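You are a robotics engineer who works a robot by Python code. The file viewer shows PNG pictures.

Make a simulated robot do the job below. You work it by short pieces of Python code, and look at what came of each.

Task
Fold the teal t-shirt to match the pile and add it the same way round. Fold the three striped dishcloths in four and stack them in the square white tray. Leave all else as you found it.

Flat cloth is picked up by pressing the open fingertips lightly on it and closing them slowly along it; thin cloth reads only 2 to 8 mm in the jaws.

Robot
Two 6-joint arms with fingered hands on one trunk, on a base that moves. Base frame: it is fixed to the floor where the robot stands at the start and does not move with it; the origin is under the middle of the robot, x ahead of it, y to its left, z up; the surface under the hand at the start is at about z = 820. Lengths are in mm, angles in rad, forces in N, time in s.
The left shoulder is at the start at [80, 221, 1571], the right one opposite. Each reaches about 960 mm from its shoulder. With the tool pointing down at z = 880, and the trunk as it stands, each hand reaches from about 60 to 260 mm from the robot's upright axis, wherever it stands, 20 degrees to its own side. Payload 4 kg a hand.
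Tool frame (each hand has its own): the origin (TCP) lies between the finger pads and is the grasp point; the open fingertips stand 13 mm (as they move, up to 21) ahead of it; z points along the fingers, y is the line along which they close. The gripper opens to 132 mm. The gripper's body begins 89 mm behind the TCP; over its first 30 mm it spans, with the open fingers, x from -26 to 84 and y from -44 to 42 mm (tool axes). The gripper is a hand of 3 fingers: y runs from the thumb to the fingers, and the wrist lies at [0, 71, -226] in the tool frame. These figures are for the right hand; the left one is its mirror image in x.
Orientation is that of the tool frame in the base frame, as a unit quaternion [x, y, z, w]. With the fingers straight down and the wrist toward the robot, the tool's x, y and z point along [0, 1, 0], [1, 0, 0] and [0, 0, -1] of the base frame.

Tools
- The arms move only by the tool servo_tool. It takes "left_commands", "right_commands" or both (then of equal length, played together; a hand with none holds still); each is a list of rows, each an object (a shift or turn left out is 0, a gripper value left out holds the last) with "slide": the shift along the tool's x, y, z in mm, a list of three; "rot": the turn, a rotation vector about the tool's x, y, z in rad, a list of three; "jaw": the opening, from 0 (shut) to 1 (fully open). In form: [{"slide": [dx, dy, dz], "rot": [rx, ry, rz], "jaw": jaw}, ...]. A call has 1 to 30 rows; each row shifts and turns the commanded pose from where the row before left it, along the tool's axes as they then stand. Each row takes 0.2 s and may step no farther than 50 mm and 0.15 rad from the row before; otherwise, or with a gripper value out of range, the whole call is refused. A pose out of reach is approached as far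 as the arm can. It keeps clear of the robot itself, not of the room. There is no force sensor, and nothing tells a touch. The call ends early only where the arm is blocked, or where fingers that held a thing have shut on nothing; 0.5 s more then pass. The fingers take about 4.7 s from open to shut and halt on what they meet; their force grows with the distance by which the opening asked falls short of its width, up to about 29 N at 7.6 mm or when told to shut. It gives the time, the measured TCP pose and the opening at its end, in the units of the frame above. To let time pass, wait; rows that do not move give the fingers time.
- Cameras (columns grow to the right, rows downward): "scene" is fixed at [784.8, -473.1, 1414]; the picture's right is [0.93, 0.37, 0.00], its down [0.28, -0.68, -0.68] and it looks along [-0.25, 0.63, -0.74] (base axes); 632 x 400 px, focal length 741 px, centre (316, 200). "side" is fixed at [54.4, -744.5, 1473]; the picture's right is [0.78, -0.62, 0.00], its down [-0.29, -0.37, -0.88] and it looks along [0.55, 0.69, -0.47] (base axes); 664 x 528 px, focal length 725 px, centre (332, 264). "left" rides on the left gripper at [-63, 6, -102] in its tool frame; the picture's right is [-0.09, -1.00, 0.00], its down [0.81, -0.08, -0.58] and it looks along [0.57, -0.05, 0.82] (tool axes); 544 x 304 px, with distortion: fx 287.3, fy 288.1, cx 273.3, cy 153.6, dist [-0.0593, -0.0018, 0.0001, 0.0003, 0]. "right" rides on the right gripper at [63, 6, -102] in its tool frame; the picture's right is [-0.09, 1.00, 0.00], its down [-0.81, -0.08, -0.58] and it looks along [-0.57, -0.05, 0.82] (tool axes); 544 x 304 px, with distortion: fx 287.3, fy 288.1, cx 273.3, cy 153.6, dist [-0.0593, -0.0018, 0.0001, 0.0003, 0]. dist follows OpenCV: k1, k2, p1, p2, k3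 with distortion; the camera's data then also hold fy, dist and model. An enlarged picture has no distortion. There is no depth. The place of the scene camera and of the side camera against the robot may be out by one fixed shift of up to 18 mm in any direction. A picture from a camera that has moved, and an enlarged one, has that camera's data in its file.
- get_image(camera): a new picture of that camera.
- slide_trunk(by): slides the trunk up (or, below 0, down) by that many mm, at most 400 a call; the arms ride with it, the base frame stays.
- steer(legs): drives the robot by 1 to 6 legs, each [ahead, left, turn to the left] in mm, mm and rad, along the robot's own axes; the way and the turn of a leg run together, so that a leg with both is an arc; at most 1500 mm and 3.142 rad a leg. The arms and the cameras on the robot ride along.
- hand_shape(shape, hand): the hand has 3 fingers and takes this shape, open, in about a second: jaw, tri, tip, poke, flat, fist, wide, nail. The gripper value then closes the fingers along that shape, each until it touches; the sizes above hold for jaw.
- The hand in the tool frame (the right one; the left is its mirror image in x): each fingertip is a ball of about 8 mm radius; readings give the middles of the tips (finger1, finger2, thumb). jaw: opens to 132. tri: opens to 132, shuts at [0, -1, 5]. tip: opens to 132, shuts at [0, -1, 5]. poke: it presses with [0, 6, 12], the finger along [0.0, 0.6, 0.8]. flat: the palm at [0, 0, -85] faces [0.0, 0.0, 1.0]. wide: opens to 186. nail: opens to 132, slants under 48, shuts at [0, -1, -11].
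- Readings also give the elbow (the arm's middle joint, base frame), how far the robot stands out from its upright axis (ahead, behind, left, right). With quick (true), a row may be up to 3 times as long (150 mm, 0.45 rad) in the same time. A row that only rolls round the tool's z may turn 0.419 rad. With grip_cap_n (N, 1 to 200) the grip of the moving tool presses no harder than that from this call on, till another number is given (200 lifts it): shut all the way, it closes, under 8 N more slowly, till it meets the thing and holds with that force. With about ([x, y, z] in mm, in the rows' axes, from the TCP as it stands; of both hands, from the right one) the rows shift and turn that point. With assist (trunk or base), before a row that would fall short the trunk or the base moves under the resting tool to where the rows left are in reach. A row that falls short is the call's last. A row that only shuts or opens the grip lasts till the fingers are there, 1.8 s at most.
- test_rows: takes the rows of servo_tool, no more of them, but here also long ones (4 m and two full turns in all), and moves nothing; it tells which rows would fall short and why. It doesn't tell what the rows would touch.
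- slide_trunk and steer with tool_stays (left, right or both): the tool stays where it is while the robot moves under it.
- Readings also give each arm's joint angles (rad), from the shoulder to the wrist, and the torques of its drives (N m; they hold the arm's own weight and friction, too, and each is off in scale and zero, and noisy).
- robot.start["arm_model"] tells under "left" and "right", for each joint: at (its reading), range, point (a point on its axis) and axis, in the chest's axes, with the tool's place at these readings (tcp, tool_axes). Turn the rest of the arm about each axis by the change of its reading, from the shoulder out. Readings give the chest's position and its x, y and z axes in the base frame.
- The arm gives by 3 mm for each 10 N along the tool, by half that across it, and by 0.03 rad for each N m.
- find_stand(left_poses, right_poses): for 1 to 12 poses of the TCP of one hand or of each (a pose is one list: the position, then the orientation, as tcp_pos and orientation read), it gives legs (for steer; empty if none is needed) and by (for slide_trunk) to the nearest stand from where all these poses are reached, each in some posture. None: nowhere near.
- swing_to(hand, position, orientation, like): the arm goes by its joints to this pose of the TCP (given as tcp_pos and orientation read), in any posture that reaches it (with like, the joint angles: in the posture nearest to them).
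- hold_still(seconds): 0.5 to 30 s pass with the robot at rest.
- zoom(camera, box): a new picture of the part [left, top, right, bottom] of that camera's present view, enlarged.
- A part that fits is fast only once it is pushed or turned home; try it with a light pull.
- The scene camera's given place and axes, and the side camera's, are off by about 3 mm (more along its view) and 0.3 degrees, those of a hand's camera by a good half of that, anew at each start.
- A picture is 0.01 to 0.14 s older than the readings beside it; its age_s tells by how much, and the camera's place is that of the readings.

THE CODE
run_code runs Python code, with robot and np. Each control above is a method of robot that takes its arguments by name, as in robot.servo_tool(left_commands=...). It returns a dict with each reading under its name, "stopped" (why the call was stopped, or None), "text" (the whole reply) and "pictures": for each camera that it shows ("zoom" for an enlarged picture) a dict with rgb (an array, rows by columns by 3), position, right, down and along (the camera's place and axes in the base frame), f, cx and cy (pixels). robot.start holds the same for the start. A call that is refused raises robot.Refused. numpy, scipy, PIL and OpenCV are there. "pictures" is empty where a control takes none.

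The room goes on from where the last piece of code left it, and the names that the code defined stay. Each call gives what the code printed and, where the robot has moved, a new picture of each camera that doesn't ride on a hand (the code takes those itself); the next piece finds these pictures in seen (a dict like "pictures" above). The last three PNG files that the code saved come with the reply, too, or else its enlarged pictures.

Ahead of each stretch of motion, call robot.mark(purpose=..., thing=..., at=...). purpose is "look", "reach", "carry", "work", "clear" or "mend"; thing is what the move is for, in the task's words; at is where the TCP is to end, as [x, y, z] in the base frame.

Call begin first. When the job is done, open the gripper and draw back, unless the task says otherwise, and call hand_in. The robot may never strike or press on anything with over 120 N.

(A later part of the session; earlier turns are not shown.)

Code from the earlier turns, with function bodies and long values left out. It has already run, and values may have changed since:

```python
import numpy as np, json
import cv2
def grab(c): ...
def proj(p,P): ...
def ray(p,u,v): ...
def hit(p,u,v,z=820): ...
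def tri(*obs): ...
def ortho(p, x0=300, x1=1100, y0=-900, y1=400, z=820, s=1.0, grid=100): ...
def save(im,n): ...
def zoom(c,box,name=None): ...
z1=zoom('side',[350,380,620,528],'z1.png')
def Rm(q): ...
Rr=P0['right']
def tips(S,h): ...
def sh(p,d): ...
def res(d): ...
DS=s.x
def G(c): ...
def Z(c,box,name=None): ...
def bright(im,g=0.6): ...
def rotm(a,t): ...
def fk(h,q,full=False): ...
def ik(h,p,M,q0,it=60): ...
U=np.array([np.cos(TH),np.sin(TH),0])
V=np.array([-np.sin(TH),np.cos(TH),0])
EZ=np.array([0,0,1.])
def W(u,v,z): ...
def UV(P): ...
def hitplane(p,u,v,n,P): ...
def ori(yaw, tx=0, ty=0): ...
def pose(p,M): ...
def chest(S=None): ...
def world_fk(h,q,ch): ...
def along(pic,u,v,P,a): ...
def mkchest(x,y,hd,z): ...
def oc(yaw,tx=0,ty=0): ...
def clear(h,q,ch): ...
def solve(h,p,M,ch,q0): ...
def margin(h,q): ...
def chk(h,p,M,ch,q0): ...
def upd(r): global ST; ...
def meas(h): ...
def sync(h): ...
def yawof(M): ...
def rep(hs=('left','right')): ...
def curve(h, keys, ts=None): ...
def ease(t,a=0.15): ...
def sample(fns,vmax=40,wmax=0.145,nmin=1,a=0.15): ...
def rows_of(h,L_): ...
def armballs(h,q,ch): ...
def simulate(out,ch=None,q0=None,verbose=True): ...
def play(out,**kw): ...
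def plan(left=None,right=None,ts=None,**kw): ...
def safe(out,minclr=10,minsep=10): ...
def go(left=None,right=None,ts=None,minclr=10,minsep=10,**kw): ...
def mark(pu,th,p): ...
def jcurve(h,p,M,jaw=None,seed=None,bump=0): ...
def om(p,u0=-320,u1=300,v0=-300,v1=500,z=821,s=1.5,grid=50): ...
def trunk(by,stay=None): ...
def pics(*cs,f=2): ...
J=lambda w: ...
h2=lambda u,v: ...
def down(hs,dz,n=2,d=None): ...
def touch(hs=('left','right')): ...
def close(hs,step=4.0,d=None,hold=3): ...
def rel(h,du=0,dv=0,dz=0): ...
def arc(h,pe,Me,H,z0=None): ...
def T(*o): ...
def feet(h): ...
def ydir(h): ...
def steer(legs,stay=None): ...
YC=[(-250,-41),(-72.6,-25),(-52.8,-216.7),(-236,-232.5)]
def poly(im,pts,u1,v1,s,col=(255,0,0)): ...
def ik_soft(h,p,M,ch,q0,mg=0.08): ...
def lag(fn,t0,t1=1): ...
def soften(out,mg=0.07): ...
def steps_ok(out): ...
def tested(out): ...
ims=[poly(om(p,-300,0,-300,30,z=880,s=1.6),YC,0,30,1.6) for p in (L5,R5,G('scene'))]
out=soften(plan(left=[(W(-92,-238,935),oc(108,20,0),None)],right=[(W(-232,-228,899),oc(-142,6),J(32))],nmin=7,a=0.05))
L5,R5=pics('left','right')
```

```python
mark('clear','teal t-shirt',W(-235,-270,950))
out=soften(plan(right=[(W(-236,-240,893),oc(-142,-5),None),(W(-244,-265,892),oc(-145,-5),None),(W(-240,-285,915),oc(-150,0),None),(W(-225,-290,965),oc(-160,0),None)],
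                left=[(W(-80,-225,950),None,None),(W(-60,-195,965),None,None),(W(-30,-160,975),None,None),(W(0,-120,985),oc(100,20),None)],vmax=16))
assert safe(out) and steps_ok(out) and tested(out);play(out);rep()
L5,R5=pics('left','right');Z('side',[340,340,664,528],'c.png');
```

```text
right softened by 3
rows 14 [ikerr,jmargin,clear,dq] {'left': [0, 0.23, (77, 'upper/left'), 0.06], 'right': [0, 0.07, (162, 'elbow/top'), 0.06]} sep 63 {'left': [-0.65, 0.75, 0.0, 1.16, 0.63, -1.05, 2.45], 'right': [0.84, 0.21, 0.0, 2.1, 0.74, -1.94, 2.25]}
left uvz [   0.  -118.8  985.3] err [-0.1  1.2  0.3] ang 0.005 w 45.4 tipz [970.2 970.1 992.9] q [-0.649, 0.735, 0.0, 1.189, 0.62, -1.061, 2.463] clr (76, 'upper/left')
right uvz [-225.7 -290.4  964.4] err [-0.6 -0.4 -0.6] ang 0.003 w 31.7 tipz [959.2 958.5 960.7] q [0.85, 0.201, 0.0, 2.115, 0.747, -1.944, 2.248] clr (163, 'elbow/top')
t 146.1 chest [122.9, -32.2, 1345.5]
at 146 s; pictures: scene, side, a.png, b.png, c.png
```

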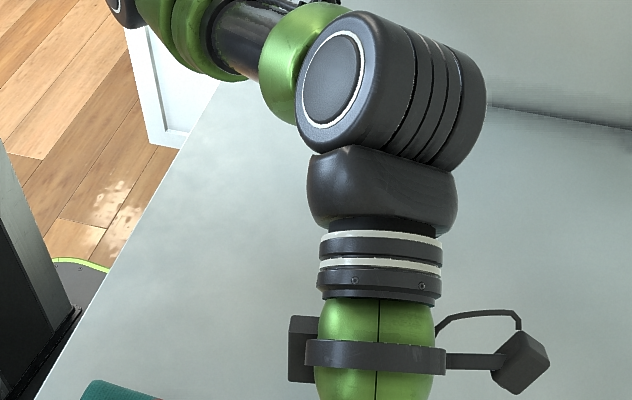

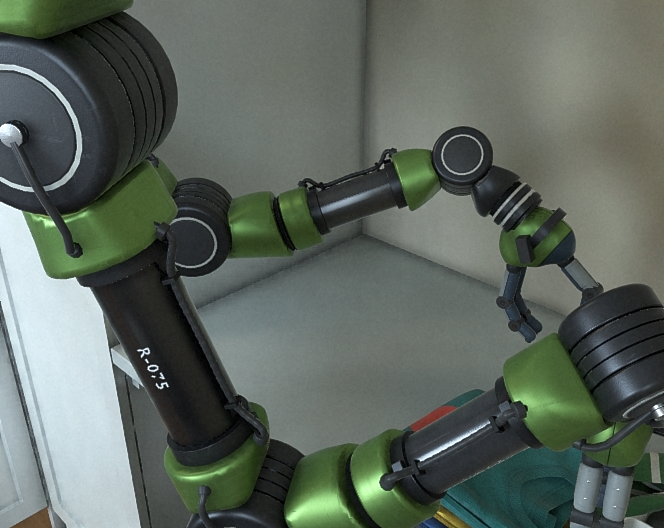

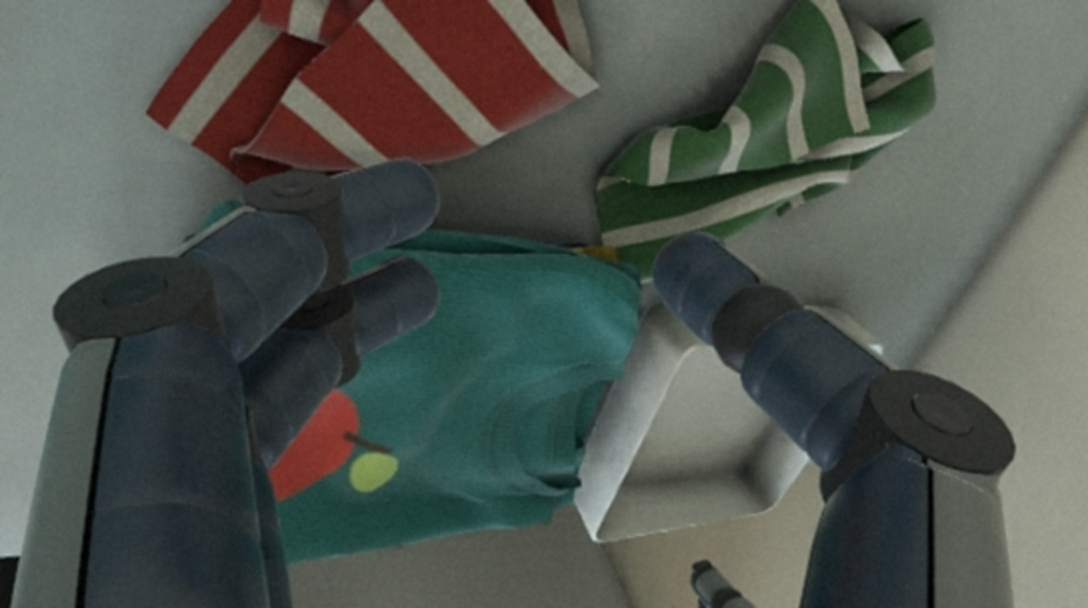

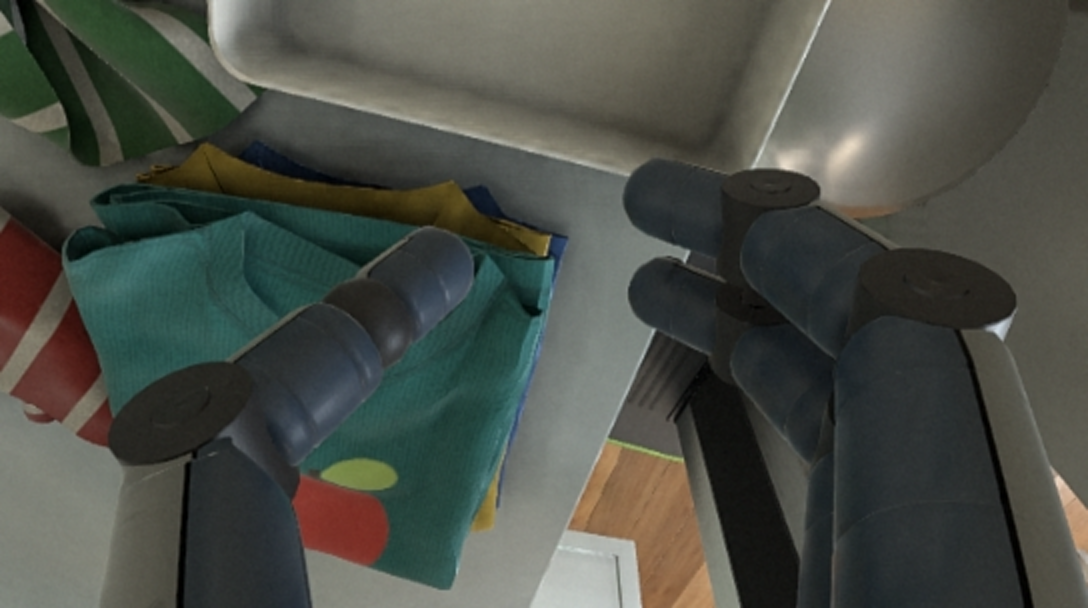

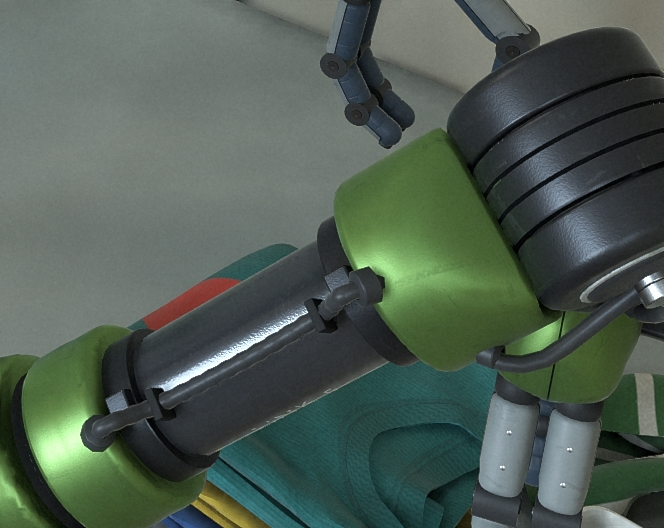

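```python
print('leaf',T((L5,*h2(373,470)),(R5,*h2(360,474))))
print('near fold corner',T((L5,*h2(290,560)),(R5,*h2(452,587))))
print('far collar tip',T((L5,*h2(620,379)),(R5,*h2(248,212))))
print('near hem',T((L5,*h2(551,522)),(R5,*h2(556,259))))
print('far shoulder',T((L5,*h2(640,270)),(R5,*h2(70,238))))
print('wall',[UV(hit(L5,*h2(*u),820)).round().tolist()[:2] for u in [(1088,110),(1000,235),(915,360)]])
for z in (865,875,885): print(z,'rim',[UV(hit(L5,*h2(*u),z)).round().tolist()[:2] for u in [(700,343),(597,541),(772,512),(882,348)]],[UV(hit(R5,*h2(*u),z)).round().tolist()[:2] for u in [(225,75),(450,135),(640,178),(765,150),(828,0),(208,10)]])
a=om(L5,-330,150,-520,50,z=872,s=1.5);b=om(R5,-330,150,-520,50,z=872,s=1.5)
save(np.hstack([poly(a,YC,150,50,1.5),poly(b,YC,150,50,1.5)]),'a.png')
```

```text
leaf (array([-172.6, -110.8,  885.9]), [0.8, 0.8])
near fold corner (array([-224.3,  -70. ,  904.2]), [7.3, 7.3])
far collar tip (array([-123.4, -237.9,  880.1]), [1.8, 1.8])
near hem (array([-243.2, -237.4,  875.1]), [9.1, 9.1])
far shoulder (array([ -53.9, -216. ,  886.4]), [1.4, 1.4])
wall [[79.0, -626.0], [-33.0, -619.0], [-171.0, -624.0]]
865 rim [[-112.0, -296.0], [-305.0, -292.0], [-310.0, -480.0], [-118.0, -473.0]] [[-109.0, -282.0], [-189.0, -280.0], [-260.0, -281.0], [-300.0, -302.0], [-299.0, -353.0], [-104.0, -303.0]]
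875 rim [[-104.0, -285.0], [-288.0, -282.0], [-293.0, -461.0], [-110.0, -454.0]] [[-114.0, -286.0], [-190.0, -283.0], [-258.0, -284.0], [-296.0, -305.0], [-295.0, -353.0], [-109.0, -305.0]]
885 rim [[-96.0, -275.0], [-271.0, -271.0], [-276.0, -442.0], [-102.0, -435.0]] [[-119.0, -289.0], [-192.0, -287.0], [-256.0, -288.0], [-292.0, -307.0], [-291.0, -353.0], [-114.0, -308.0]]
at 146 s; pictures: a.png
```

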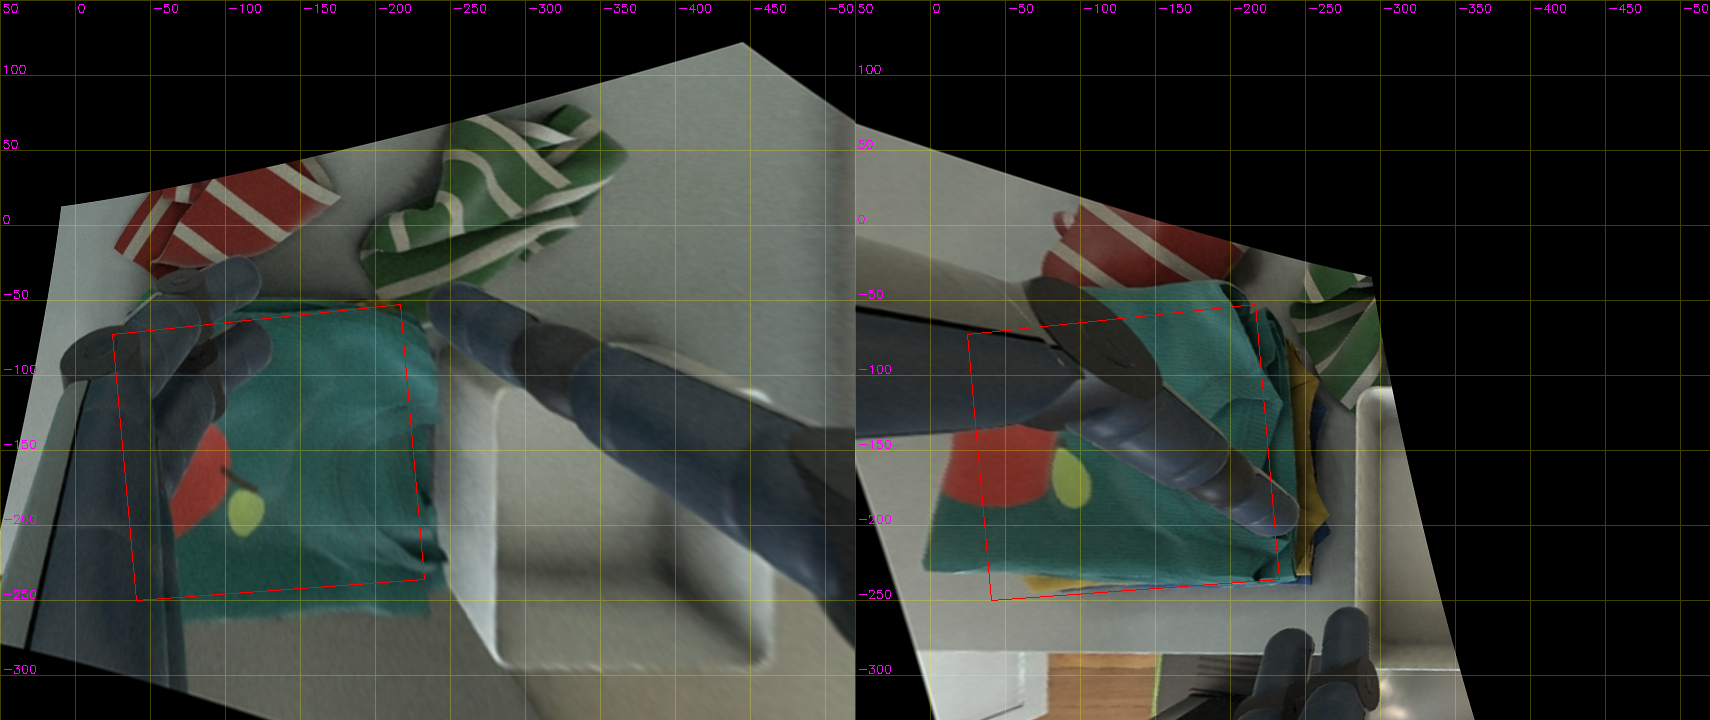

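```python
def clear(h,q,ch):
    p,M,pts,axs=world_fk(h,q,ch);out=1e9;who=''
    sx=1 if h=='right' else -1
    balls=[('upper',pts[1]+(pts[3]-pts[1])*t,55) for t in np.linspace(0,1,8)]+[('elbow',pts[3]+axs[3]*s,55) for s in(-22,22)]+[('fore',pts[4]+(pts[5]-pts[4])*t,42) for t in np.linspace(0,1,6)]+[('wrist',pts[5]+axs[5]*s,42) for s in(-22,22)]+[('palm',p+M@np.array([0,10,-140]),48),('cam',p+M@np.array([63*sx,6,-102]),25),('thumb',p+M@np.array([0,-45,-50]),18),('fing',p+M@np.array([0,45,-50]),25)]
    for n,c,r in balls:
        u,v,z=UV(c)
        ds=[((470-v if u>-302 else (np.hypot(u+302,470-v) if v<470 else -302-u))-r,'left'),(292-u-r,'back'),(v+620-r,'right'),(np.linalg.norm(c-np.array([771,-471,1420]))-r-50,'camera')]
        if n in('upper','elbow','fore','wrist','palm','cam'):
            top=890 if (-500<v<0 and u<-40) else 820
            ds.append(((z-top if u>-300 else np.hypot(z-top,u+300))-r,'top'))
        d,w=min(ds)
        if d<out: out,who=d,n+'/'+w
    return round(out),who
a=Z('left',[60,0,320,145]);save(cv2.resize(a['rgb'],None,fx=2,fy=2,interpolation=cv2.INTER_CUBIC),'a.png')
save(cv2.resize(Rr['rgb'][0:160,300:544],None,fx=4,fy=4,interpolation=cv2.INTER_CUBIC),'b.png')
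save(cv2.resize(z1['rgb'][120:340,260:640],None,fx=2.5,fy=2.5,interpolation=cv2.INTER_CUBIC),'c.png')
```

```text
at 146 s; pictures: a.png, b.png, c.png
```

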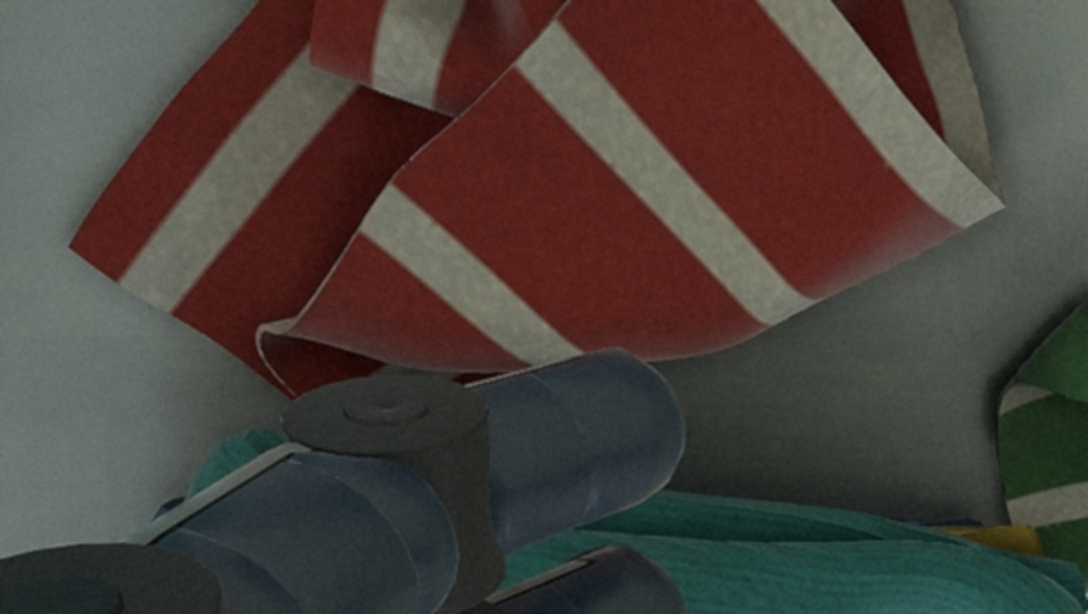

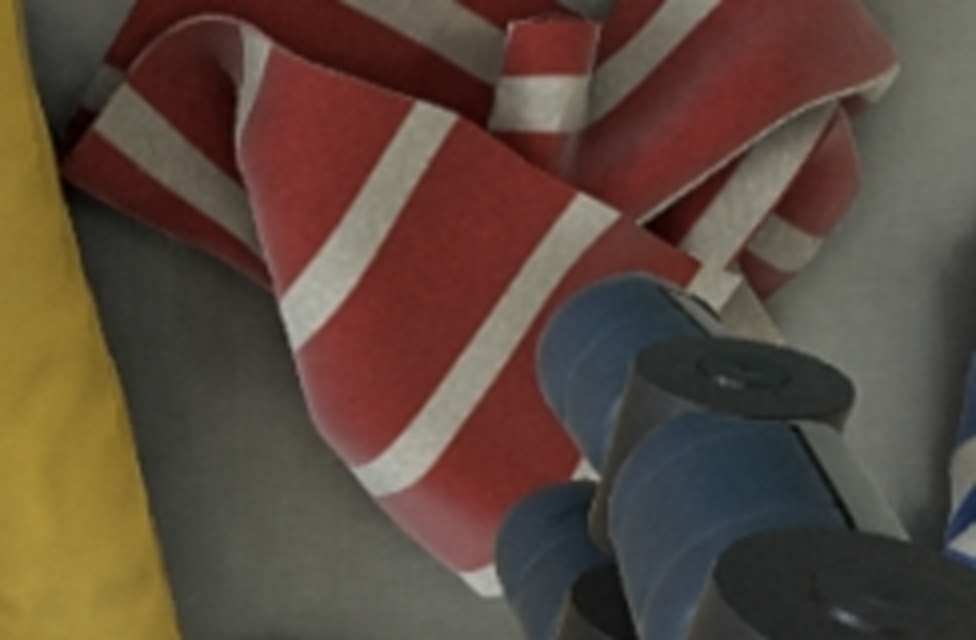

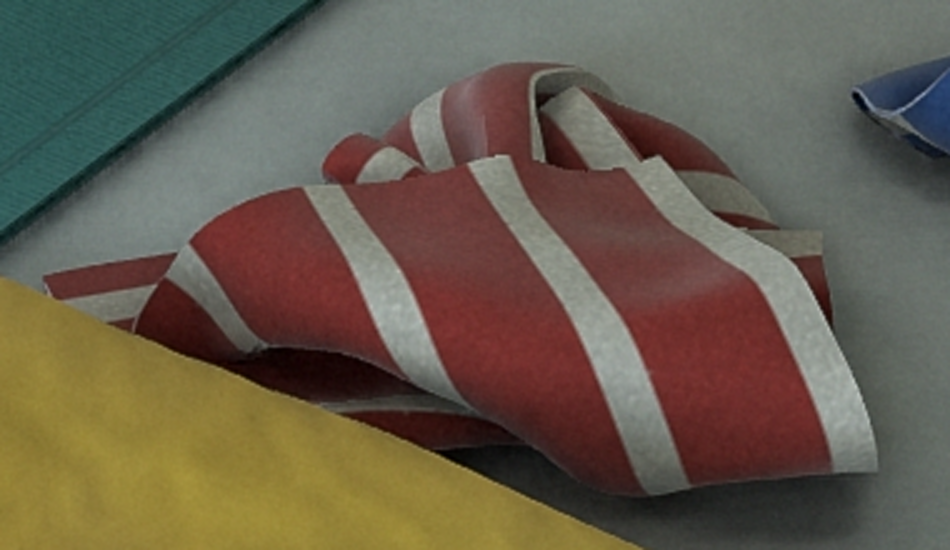

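```python
z1s=sh(z1,DS)
def zs_(u,v): return (z1s,260+u/2.5,120+v/2.5)
def rr_(u,v): return (Rr,300+(u+.5)/4-.5,(v+.5)/4-.5)
print('W1',T(zs_(660,157),rr_(738,272)),'W1 inner',T(zs_(622,168),rr_(700,262)))
print('s2',T(zs_(490,158),rr_(600,202)),'s3',T(zs_(322,186),rr_(437,110)),'fold tip',T(zs_(876,470),rr_(490,596)))
print('s2b',T(zs_(665,492),rr_(370,482)))
qLm=[-0.4,0,0,1.8,-0.4,-1.1,-2.5]
for fx in (0,20,40,60):
  for zz in (1345,1500):
    ch=mkchest(fx,-30,0,zz)
    print(fx,zz,[chk('left',W(u,v,z+(zz-1345)*0),oc(-178,tx),ch,qLm)[1:] for u,v,z,tx in[(-255,290,850,28),(-110,290,970,0),(-200,290,1130,10)]],[chk('right',W(u,v,z),oc(-165,tx),ch,[0,0,0,1.8,.4,-1,2.7])[1:3] for u,v,z,tx in[(-255,15,850,28),(200,-140,850,15),(70,-130,870,0)]])
```

```text
W1 (array([  64.8, -113.8,  854.8]), [1.4, 1.4]) W1 inner (array([  55.7, -109.7,  854.9]), [0.9, 0.9])
s2 (array([ 29.5, -90.5, 861.7]), [1.1, 1.1]) s3 (array([ -2.4, -67.6, 859.4]), [0.8, 0.8]) fold tip (array([  20.1, -193.3,  843. ]), [2.2, 2.2])
s2b (array([  -6.7, -160.4,  832.5]), [1.3, 1.3])
0 1345 [(0, np.float64(0.42), (93, 'cam/top')), (0, np.float64(0.2), (76, 'fore/left')), (5, np.float64(0.0), (86, 'elbow/left'))] [(0, np.float64(0.39)), (77, np.float64(0.16)), (0, np.float64(0.54))]
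0 1500 [(0, np.float64(0.83), (93, 'cam/top')), (0, np.float64(0.32), (76, 'fore/left')), (0, np.float64(0.27), (93, 'cam/left'))] [(0, np.float64(0.79)), (139, np.float64(0.23)), (57, np.float64(0.17))]
20 1345 [(0, np.float64(0.39), (93, 'cam/top')), (0, np.float64(0.2), (74, 'fore/left')), (16, np.float64(0.0), (80, 'elbow/left'))] [(0, np.float64(0.35)), (68, np.float64(0.11)), (0, np.float64(0.5))]
20 1500 [(0, np.float64(0.79), (93, 'cam/top')), (0, np.float64(0.33), (74, 'fore/left')), (0, np.float64(0.22), (93, 'cam/left'))] [(0, np.float64(0.74)), (122, np.float64(0.01)), (48, np.float64(0.09))]
40 1345 [(0, np.float64(0.36), (93, 'cam/top')), (0, np.float64(0.21), (72, 'elbow/left')), (26, np.float64(0.0), (75, 'elbow/left'))] [(0, np.float64(0.32)), (51, np.float64(0.0)), (0, np.float64(0.47))]
40 1500 [(0, np.float64(0.76), (93, 'cam/top')), (0, np.float64(0.34), (71, 'fore/left')), (0, np.float64(0.17), (93, 'cam/left'))] [(0, np.float64(0.7)), (116, np.float64(0.17)), (29, np.float64(0.0))]
60 1345 [(0, np.float64(0.34), (93, 'cam/top')), (0, np.float64(0.21), (65, 'elbow/left')), (35, np.float64(0.0), (71, 'elbow/left'))] [(0, np.float64(0.29)), (31, np.float64(0.0)), (0, np.float64(0.45))]
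60 1500 [(0, np.float64(0.73), (93, 'cam/top')), (0, np.float64(0.35), (68, 'fore/left')), (0, np.float64(0.13), (93, 'cam/left'))] [(0, np.float64(0.65)), (101, np.float64(0.03)), (7, np.float64(0.26))]
at 146 s; pictures: none, as the robot has not moved
```

```python
for fx in (70,120):
  for zz in (1345,1450,1550):
    ch=mkchest(fx,-30,0,zz)
    f=lambda r:(r[1],float(r[2]),r[3][0])
    print(fx,zz,'L',[f(chk('left',W(u,v,z),oc(-172,tx),ch,qLm)) for u,v,z,tx in[(-190,265,850,28),(-60,265,960,0),(-130,265,1110,10)]],'R',[f(chk('right',W(u,v,z),oc(-170,tx),ch,[0,0,0,1.8,.4,-1,2.7])) for u,v,z,tx in[(-190,25,850,28),(-60,25,960,0),(-130,25,1110,10),(-40,25,1210,20)]])
```

```text
70 1345 L [(0, 0.47, 92), (0, 0.33, 41), (0, 0.03, 63)] R [(0, 0.34, 22), (0, 0.0, 107), (14, 0.0, 99), (18, 0.0, 132)]
70 1450 L [(0, 0.78, 92), (0, 0.44, 63), (0, 0.29, 80)] R [(0, 0.68, 22), (0, 0.04, 147), (1, 0.0, 214), (7, 0.0, 192)]
70 1550 L [(0, 0.95, 92), (0, 0.56, 70), (0, 0.44, 97)] R [(0, 0.82, 22), (0, 0.08, 147), (0, 0.05, 278), (0, 0.03, 198)]
120 1345 L [(0, 0.4, 92), (0, 0.3, 25), (14, 0.0, 59)] R [(0, 0.28, 22), (3, 0.0, 90), (18, 0.0, 75), (24, 0.0, 120)]
120 1450 L [(0, 0.72, 92), (0, 0.47, 49), (0, 0.16, 57)] R [(0, 0.59, 22), (0, 0.02, 147), (4, 0.0, 204), (11, 0.0, 171)]
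120 1550 L [(0, 0.87, 92), (0, 0.59, 60), (0, 0.32, 80)] R [(0, 0.7, 22), (0, 0.06, 147), (0, 0.04, 278), (0, 0.01, 198)]
at 146 s; pictures: none, as the robot has not moved
```

```python
def cat(f1,f2,t1): return lambda t: f1(t/t1) if t<=t1 else f2((t-t1)/(1-t1))
waitL=W(-70,185,885)
fL=jcurve('left',waitL,oc(-172,0,35),J(44),[-0.4,0.3,0,1.5,-0.9,-1.2,-2.2],bump=25)
fR=lag(curve('right',[(W(-90,-215,965),oc(-162,0),J(34)),(W(50,-120,915),oc(-163,0),None)]),0.35)
out=sample({'left':fL,'right':fR},a=0.08)
for h in out: print([UV(p).round().tolist() for p,M,j in out[h][::3]])
print(safe(out),tested(out))
```

```text
[[3.0, -118.0, 984.0], [39.0, -89.0, 980.0], [80.0, -56.0, 988.0], [108.0, -30.0, 1006.0], [120.0, -12.0, 1028.0], [116.0, 0.0, 1047.0], [97.0, 9.0, 1055.0], [68.0, 17.0, 1050.0], [34.0, 31.0, 1030.0], [-1.0, 54.0, 997.0], [-32.0, 88.0, 956.0], [-56.0, 137.0, 915.0], [-69.0, 182.0, 887.0]]
[[-225.0, -290.0, 965.0], [-225.0, -290.0, 965.0], [-225.0, -290.0, 965.0], [-225.0, -290.0, 965.0], [-225.0, -290.0, 965.0], [-217.0, -286.0, 965.0], [-185.0, -269.0, 965.0], [-137.0, -243.0, 965.0], [-83.0, -211.0, 965.0], [-31.0, -177.0, 954.0], [13.0, -147.0, 935.0], [42.0, -126.0, 920.0], [50.0, -120.0, 915.0]]
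rows 38 [ikerr,jmargin,clear,dq] {'left': [0, 0.53, (28, 'elbow/left'), 0.14], 'right': [0, 0.07, (79, 'elbow/top'), 0.05]} sep 182 {'left': [-0.32, -0.06, 0.0, 2.04, 0.02, -1.09, -2.33], 'right': [0.17, 0.47, 0.0, 1.55, 0.37, -1.42, 2.61]}
True True
at 146 s; pictures: scene, side
```

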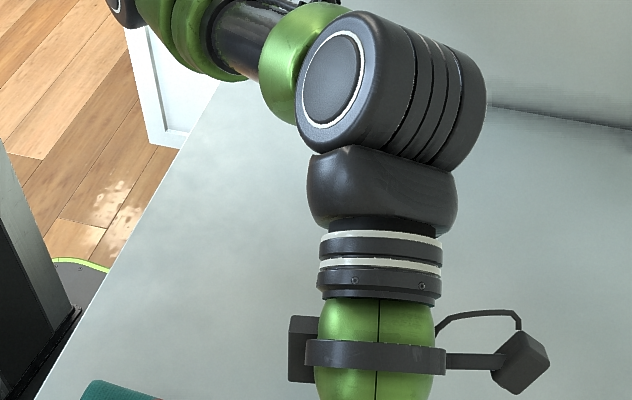

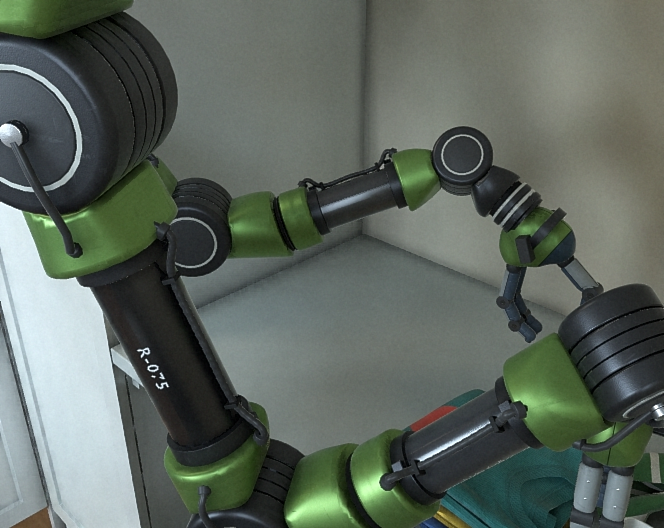

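```python
mark('reach','red striped dishcloth',W(50,-120,915));play(out);rep()
R6,L6=pics('right','left');s6=Z('side',[440,330,640,489],'c.png')
```

```text
left uvz [-70.5 186.2 885. ] err [-0.7  1.1  0. ] ang 0.001 w 43.7 tipz [873.7 888.1 881.4] q [-0.325, -0.07, 0.0, 2.053, 0.012, -1.089, -2.33] clr (48, 'fore/left')
right uvz [  49.4 -119.8  914.9] err [-0.7  0.1 -0.1] ang 0.006 w 33.4 tipz [909.9 910.2 911.1] q [0.176, 0.459, 0.0, 1.566, 0.375, -1.431, 2.606] clr (84, 'elbow/top')
t 155.1 chest [122.8, -30.6, 1345.5]
at 155 s; pictures: scene, side, a.png, b.png, c.png
```

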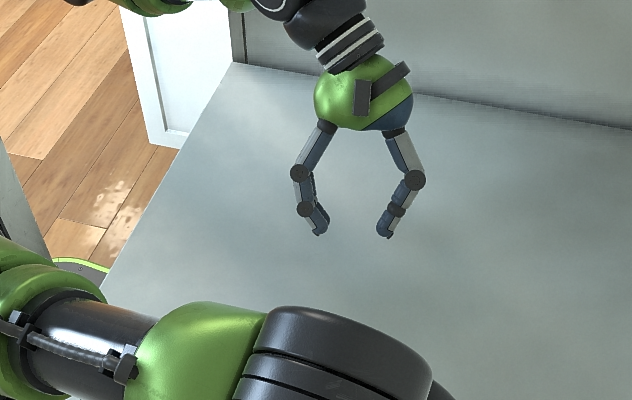

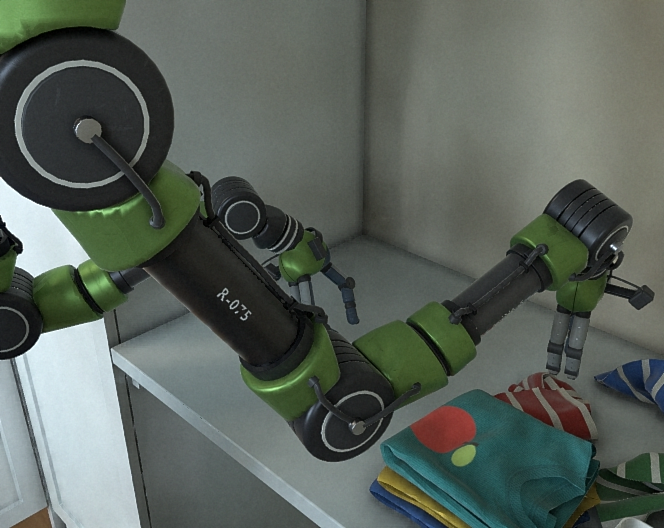

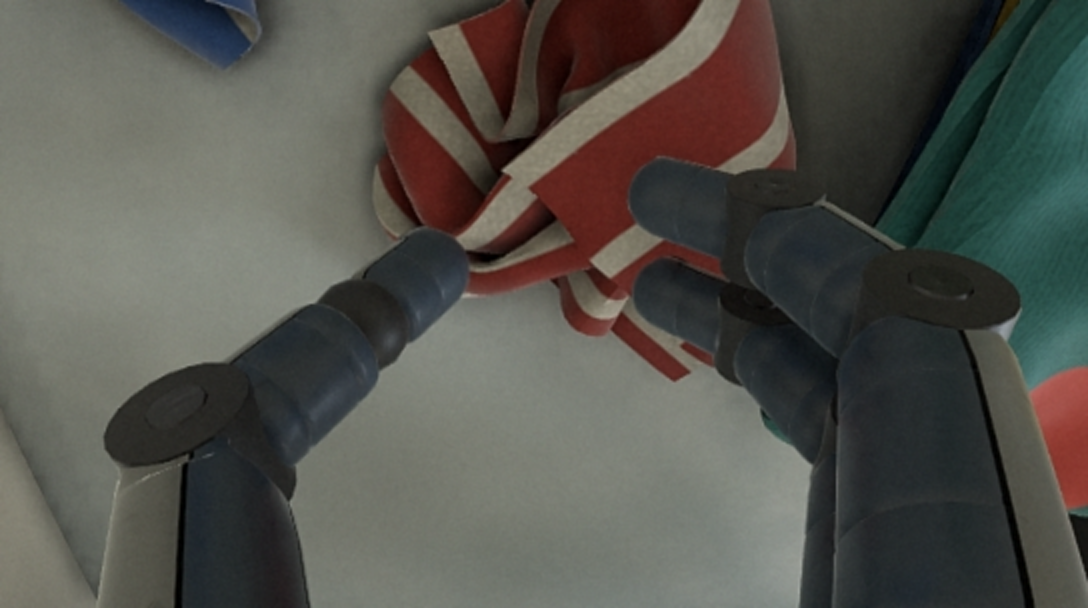

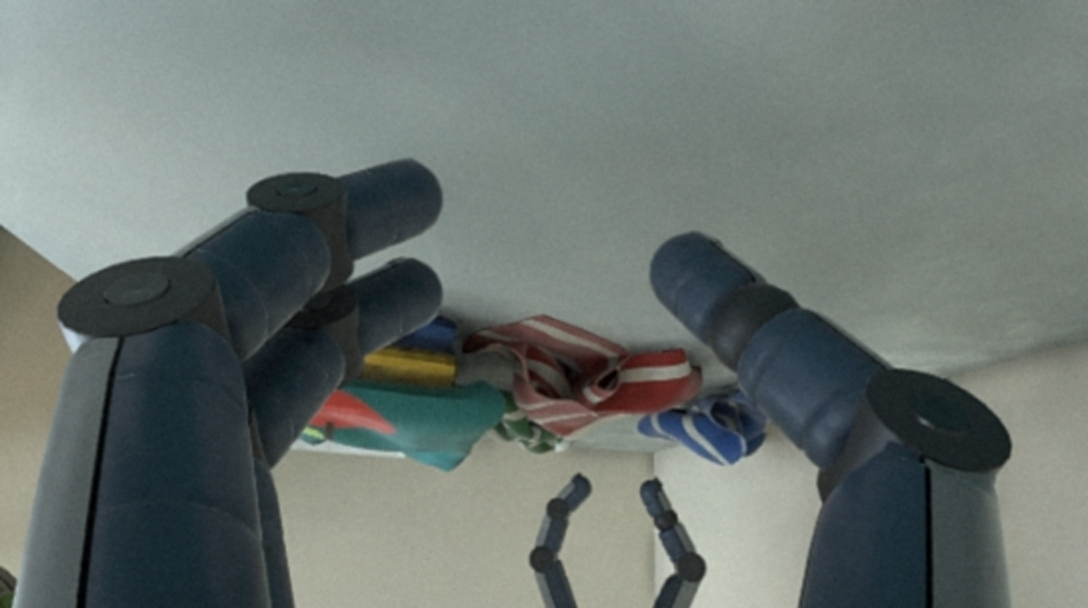

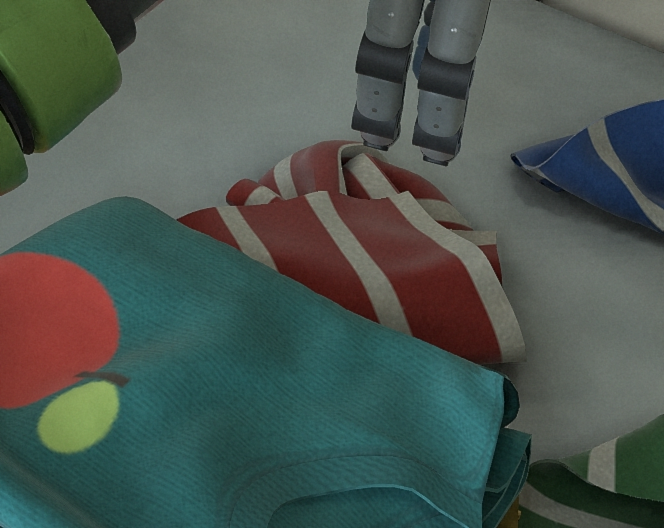

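```python
a=Z('right',[180,0,380,140],'a.png');b=Z('side',[520,365,600,429],'b.png')
save(cv2.resize(a['rgb'],None,fx=2,fy=2,interpolation=cv2.INTER_CUBIC),'a.png')
```

```text
at 155 s; pictures: b.png, a.png
```

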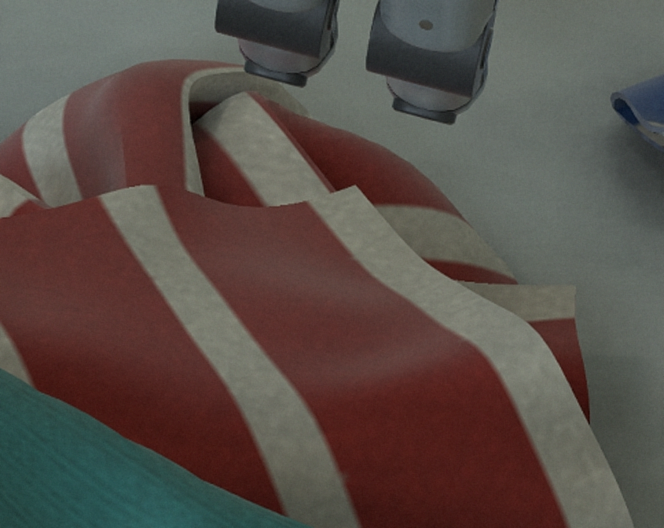

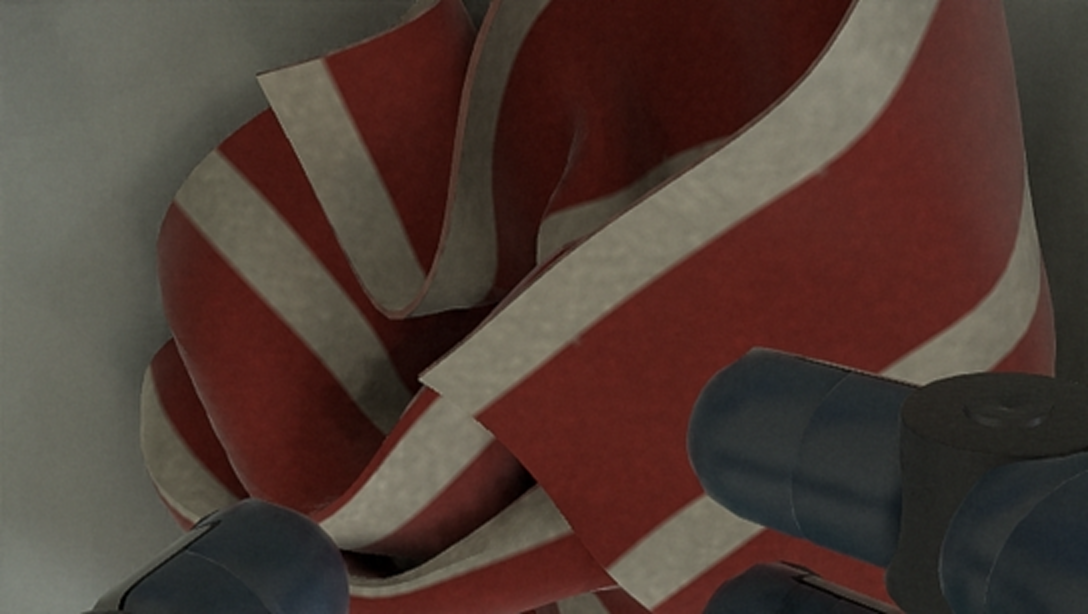

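```python
A_=lambda u,v:(a,u/2-.25,v/2-.25)
print('W1',T(A_(420,378),(b,355,186)))
print('W2',T(A_(258,73),(b,575,287)),'W2 inner',T(A_(323,58),(b,575,318)))
print('stripe end',T(A_(218,150),(b,517,283)),T(A_(175,200),(b,462,215)))
for z in (830,840): print(z,[UV(hit(*A_(*u),z)).round().tolist()[:2] for u in [(258,73),(440,0),(330,230),(400,317),(470,70)]])
print([UV(hit(b,*u,835)).round().tolist()[:2] for u in [(575,287),(460,283),(590,420)]])
```

```text
W1 (array([  62. , -116.2,  858.2]), [0.7, 0.7])
W2 (array([  89.8, -145.4,  837.6]), [0.8, 0.8]) W2 inner (array([  81.6, -149.3,  838. ]), [0.5, 0.5])
stripe end (array([  96.2, -132.6,  828.1]), [0.2, 0.2]) (array([ 100.5, -122.4,  832.6]), [3.4, 3.4])
830 [[91.0, -145.0], [68.0, -159.0], [79.0, -126.0], [67.0, -115.0], [62.0, -151.0]]
840 [[90.0, -147.0], [68.0, -160.0], [78.0, -128.0], [66.0, -118.0], [62.0, -153.0]]
[[93.0, -143.0], [80.0, -129.0], [62.0, -162.0]]
at 155 s; pictures: none, as the robot has not moved
```

```python
Mg=oc(-92,17);pg=W(78,-144,842)
out=soften(plan(right=[(W(74,-146,885),oc(-105,12),J(25)),(W(78,-147,860),Mg,None),(pg,Mg,None)],vmax=12))
assert safe(out) and steps_ok(out) and tested(out)
mark('reach','red striped dishcloth',pg);play(out);rep(['right']);touch(['right']);print(feet('right'))
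R6,=pics('right');b=Z('side',[520,365,620,445],'b.png')
```

```text
right softened by 3
rows 19 [ikerr,jmargin,clear,dq] {'right': [0, 0.21, (85, 'elbow/top'), 0.23]} sep 253 {'right': [0.33, 0.99, 0.0, 0.3, 0.89, -1.7, 1.08]}
right uvz [  78.5 -144.5  841. ] err [ 0.5 -0.5 -1. ] ang 0.002 w 24.6 tipz [831.1 830.1 843.9] q [0.333, 0.922, 0.0, 0.44, 0.897, -1.747, 1.138] clr (97, 'cam/top')
t 159.7 chest [123.3, -31.0, 1345.5]
right cmdz 842.0 z 841.0 err [ 0.5 -0.5 -1. ] tips [[11.6, 19.9, 5.2], [-12.7, 19.8, 5.3], [-0.2, -22.5, 3.3]] w 24.6 tq [-0.09, 23.52, -1.56, 4.84, 0.84, -0.55, -0.13]
[[89.4, -163.0, 831.1], [65.1, -161.4, 830.1], [79.5, -122.0, 843.9]]
at 160 s; pictures: scene, side, a.png, b.png
```

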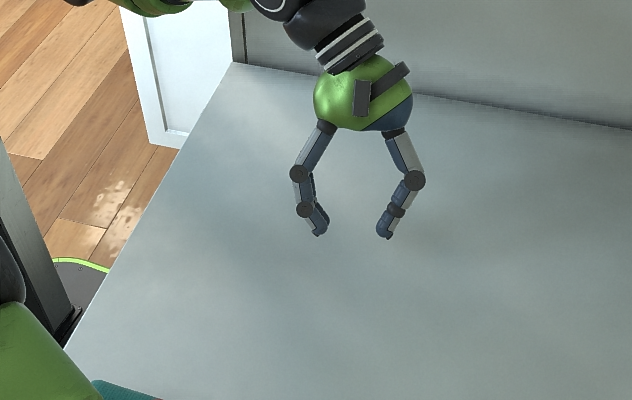

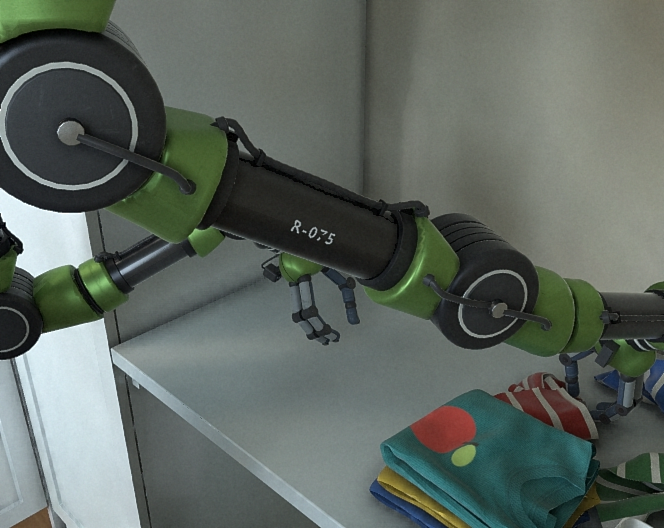

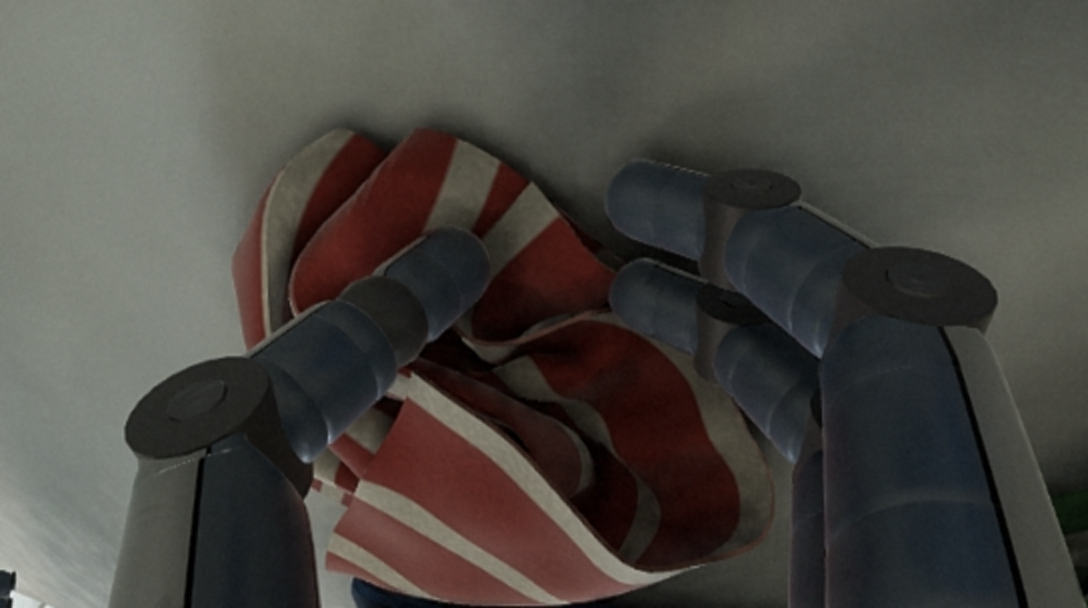

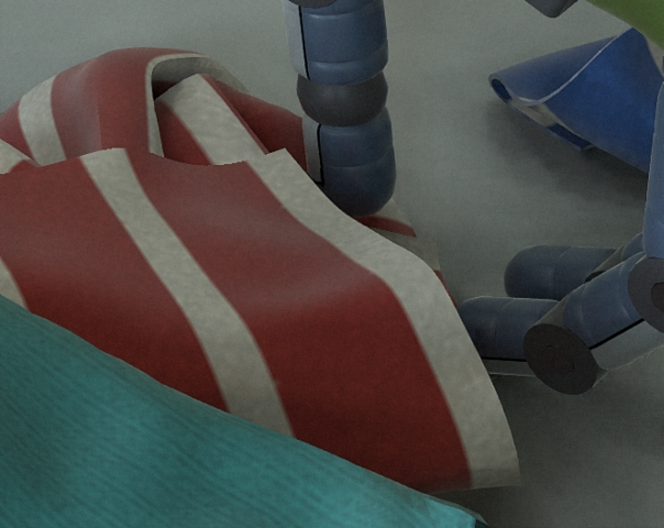

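```python
close(['right'],step=4,d={'right':-EZ*3+2*V},hold=2);touch(['right'])
mark('carry','red striped dishcloth',W(70,-125,920))
out=soften(plan(right=[(W(76,-138,875),oc(-100,10),None),(W(65,-125,925),oc(-120,5),None)],vmax=14))
assert safe(out) and steps_ok(out);play(out);rep(['right'])
R6,=pics('right');b=Z('side',[470,310,664,464],'b.png')
```

```text
right cmdz 839.0 z 839.6 err [-0.2  0.2  0.6] tips [[12.1, -2.0, 2.9], [-12.3, -4.5, 2.7], [-0.1, 3.0, 0.9]] w 0.0 tq [0.96, 24.0, -1.25, 4.8, 1.0, -0.56, -0.07]
rows 10 [ikerr,jmargin,clear,dq] {'right': [0, 0.22, (98, 'cam/top'), 0.2]} sep 268 {'right': [0.26, 0.62, 0.0, 1.29, 0.79, -1.72, 1.92]}
right uvz [  64.9 -125.3  926.1] err [-0.  -0.4  1.1] ang 0.004 w 1.9 tipz [920.5 923.5 927.5] q [0.26, 0.613, 0.0, 1.321, 0.789, -1.726, 1.923] clr (116, 'upper/top')
t 166.3 chest [123.1, -30.8, 1345.5]
at 166 s; pictures: scene, side, a.png, b.png
```

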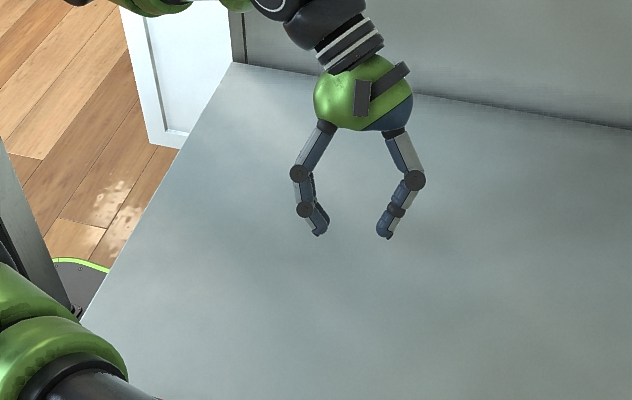

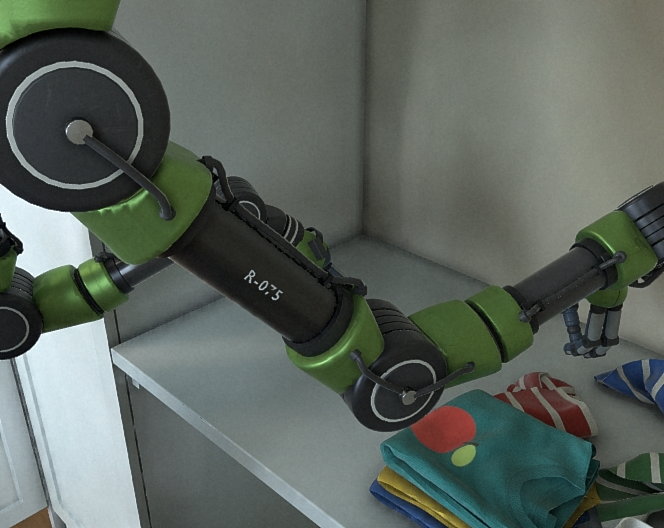

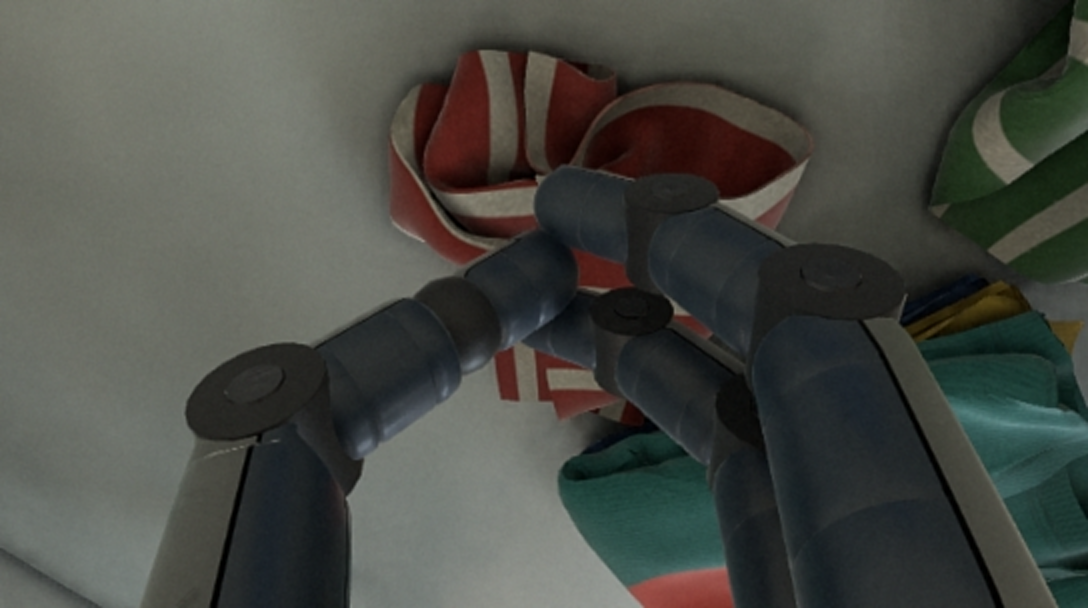

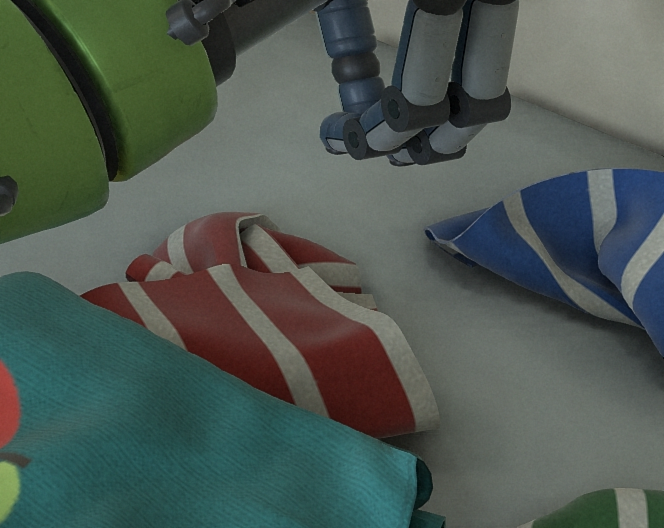

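```python
print('R1',T((L5,*h2(148,113)),(R6,*h2(500,398))))
print('L5',[UV(hit(L5,*h2(*u),822)).round().tolist()[:2] for u in [(148,113),(232,2),(245,180),(168,130),(190,143)]])
sd=G('side');print('teal corner',T((R6,*h2(562,470)),(b,30,272)))
a=om(L5,-120,150,-200,50,z=822,s=2.4);c=om(R6,-120,150,-200,50,z=822,s=2.4);save(np.hstack([a,c]),'a.png')
```

```text
R1 (array([-32.3, -15.8, 819.9]), [0.4, 0.4])
L5 [[-32.0, -16.0], [14.0, -46.0], [-56.0, -52.0], [-38.0, -23.0], [-42.0, -31.0]]
teal corner (array([-42.4, -48.4, 873.4]), [3.0, 3.0])
at 166 s; pictures: a.png
```

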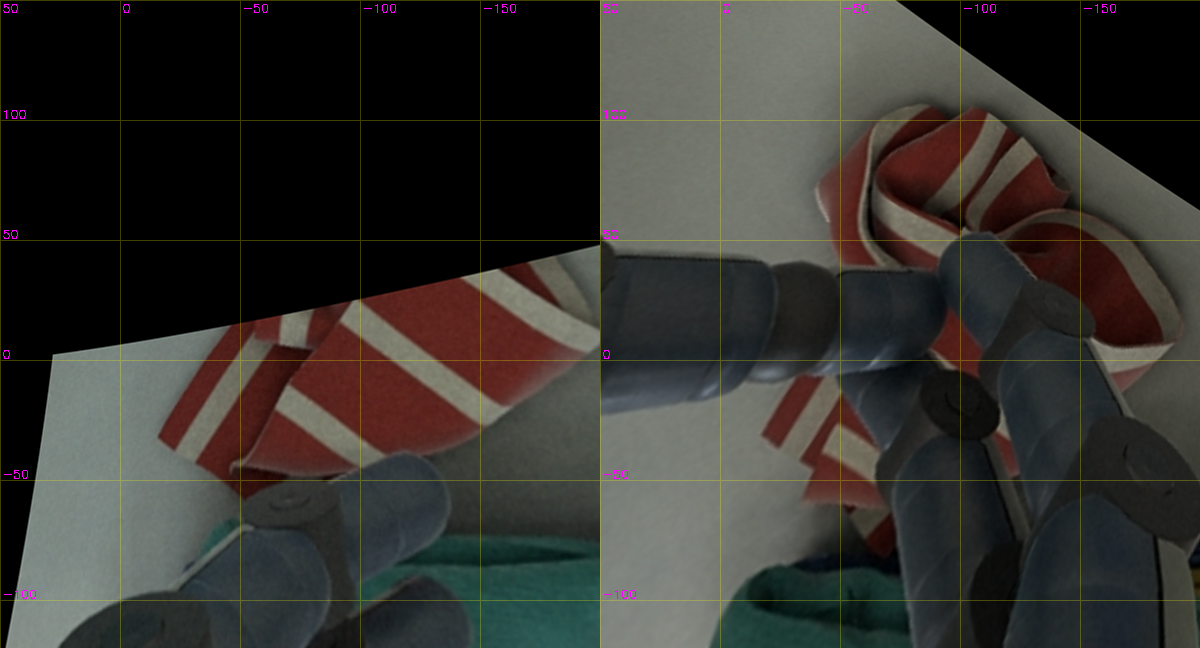

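```python
print('W1 now',T((R6,*h2(540,177)),(b,312,266)))
Mg=oc(-162,10);y=np.cos(np.radians(-162))*U+np.sin(np.radians(-162))*V
pg=W(62,-115,855)+y*14
out=plan(right=[(pg+EZ*40,oc(-158,8),J(34)),(pg,Mg,None)],vmax=14,nmin=9)
assert safe(out)
mark('mend','red striped dishcloth',pg);play(out);rep(['right']);print(feet('right'))
R7,=pics('right');b=Z('side',[500,345,620,441],'b.png')
```

```text
W1 now (array([  63.6, -113. ,  855.8]), [0.5, 0.5])
rows 19 [ikerr,jmargin,clear,dq] {'right': [0, 0.3, (66, 'fore/top'), 0.05]} sep 265 {'right': [0.22, 0.33, 0.0, 1.53, 0.53, -1.16, 2.45]}
right uvz [  48.1 -119.2  855.4] err [-0.6  0.1  0.4] ang 0.006 w 36.0 tipz [846.8 846.  855.6] q [0.222, 0.325, 0.0, 1.548, 0.534, -1.173, 2.456] clr (67, 'fore/top')
t 170.5 chest [122.6, -30.6, 1345.5]
[[30.8, -137.3, 846.8], [21.9, -115.0, 846.0], [73.5, -111.2, 855.6]]
at 171 s; pictures: scene, side, a.png, b.png
```

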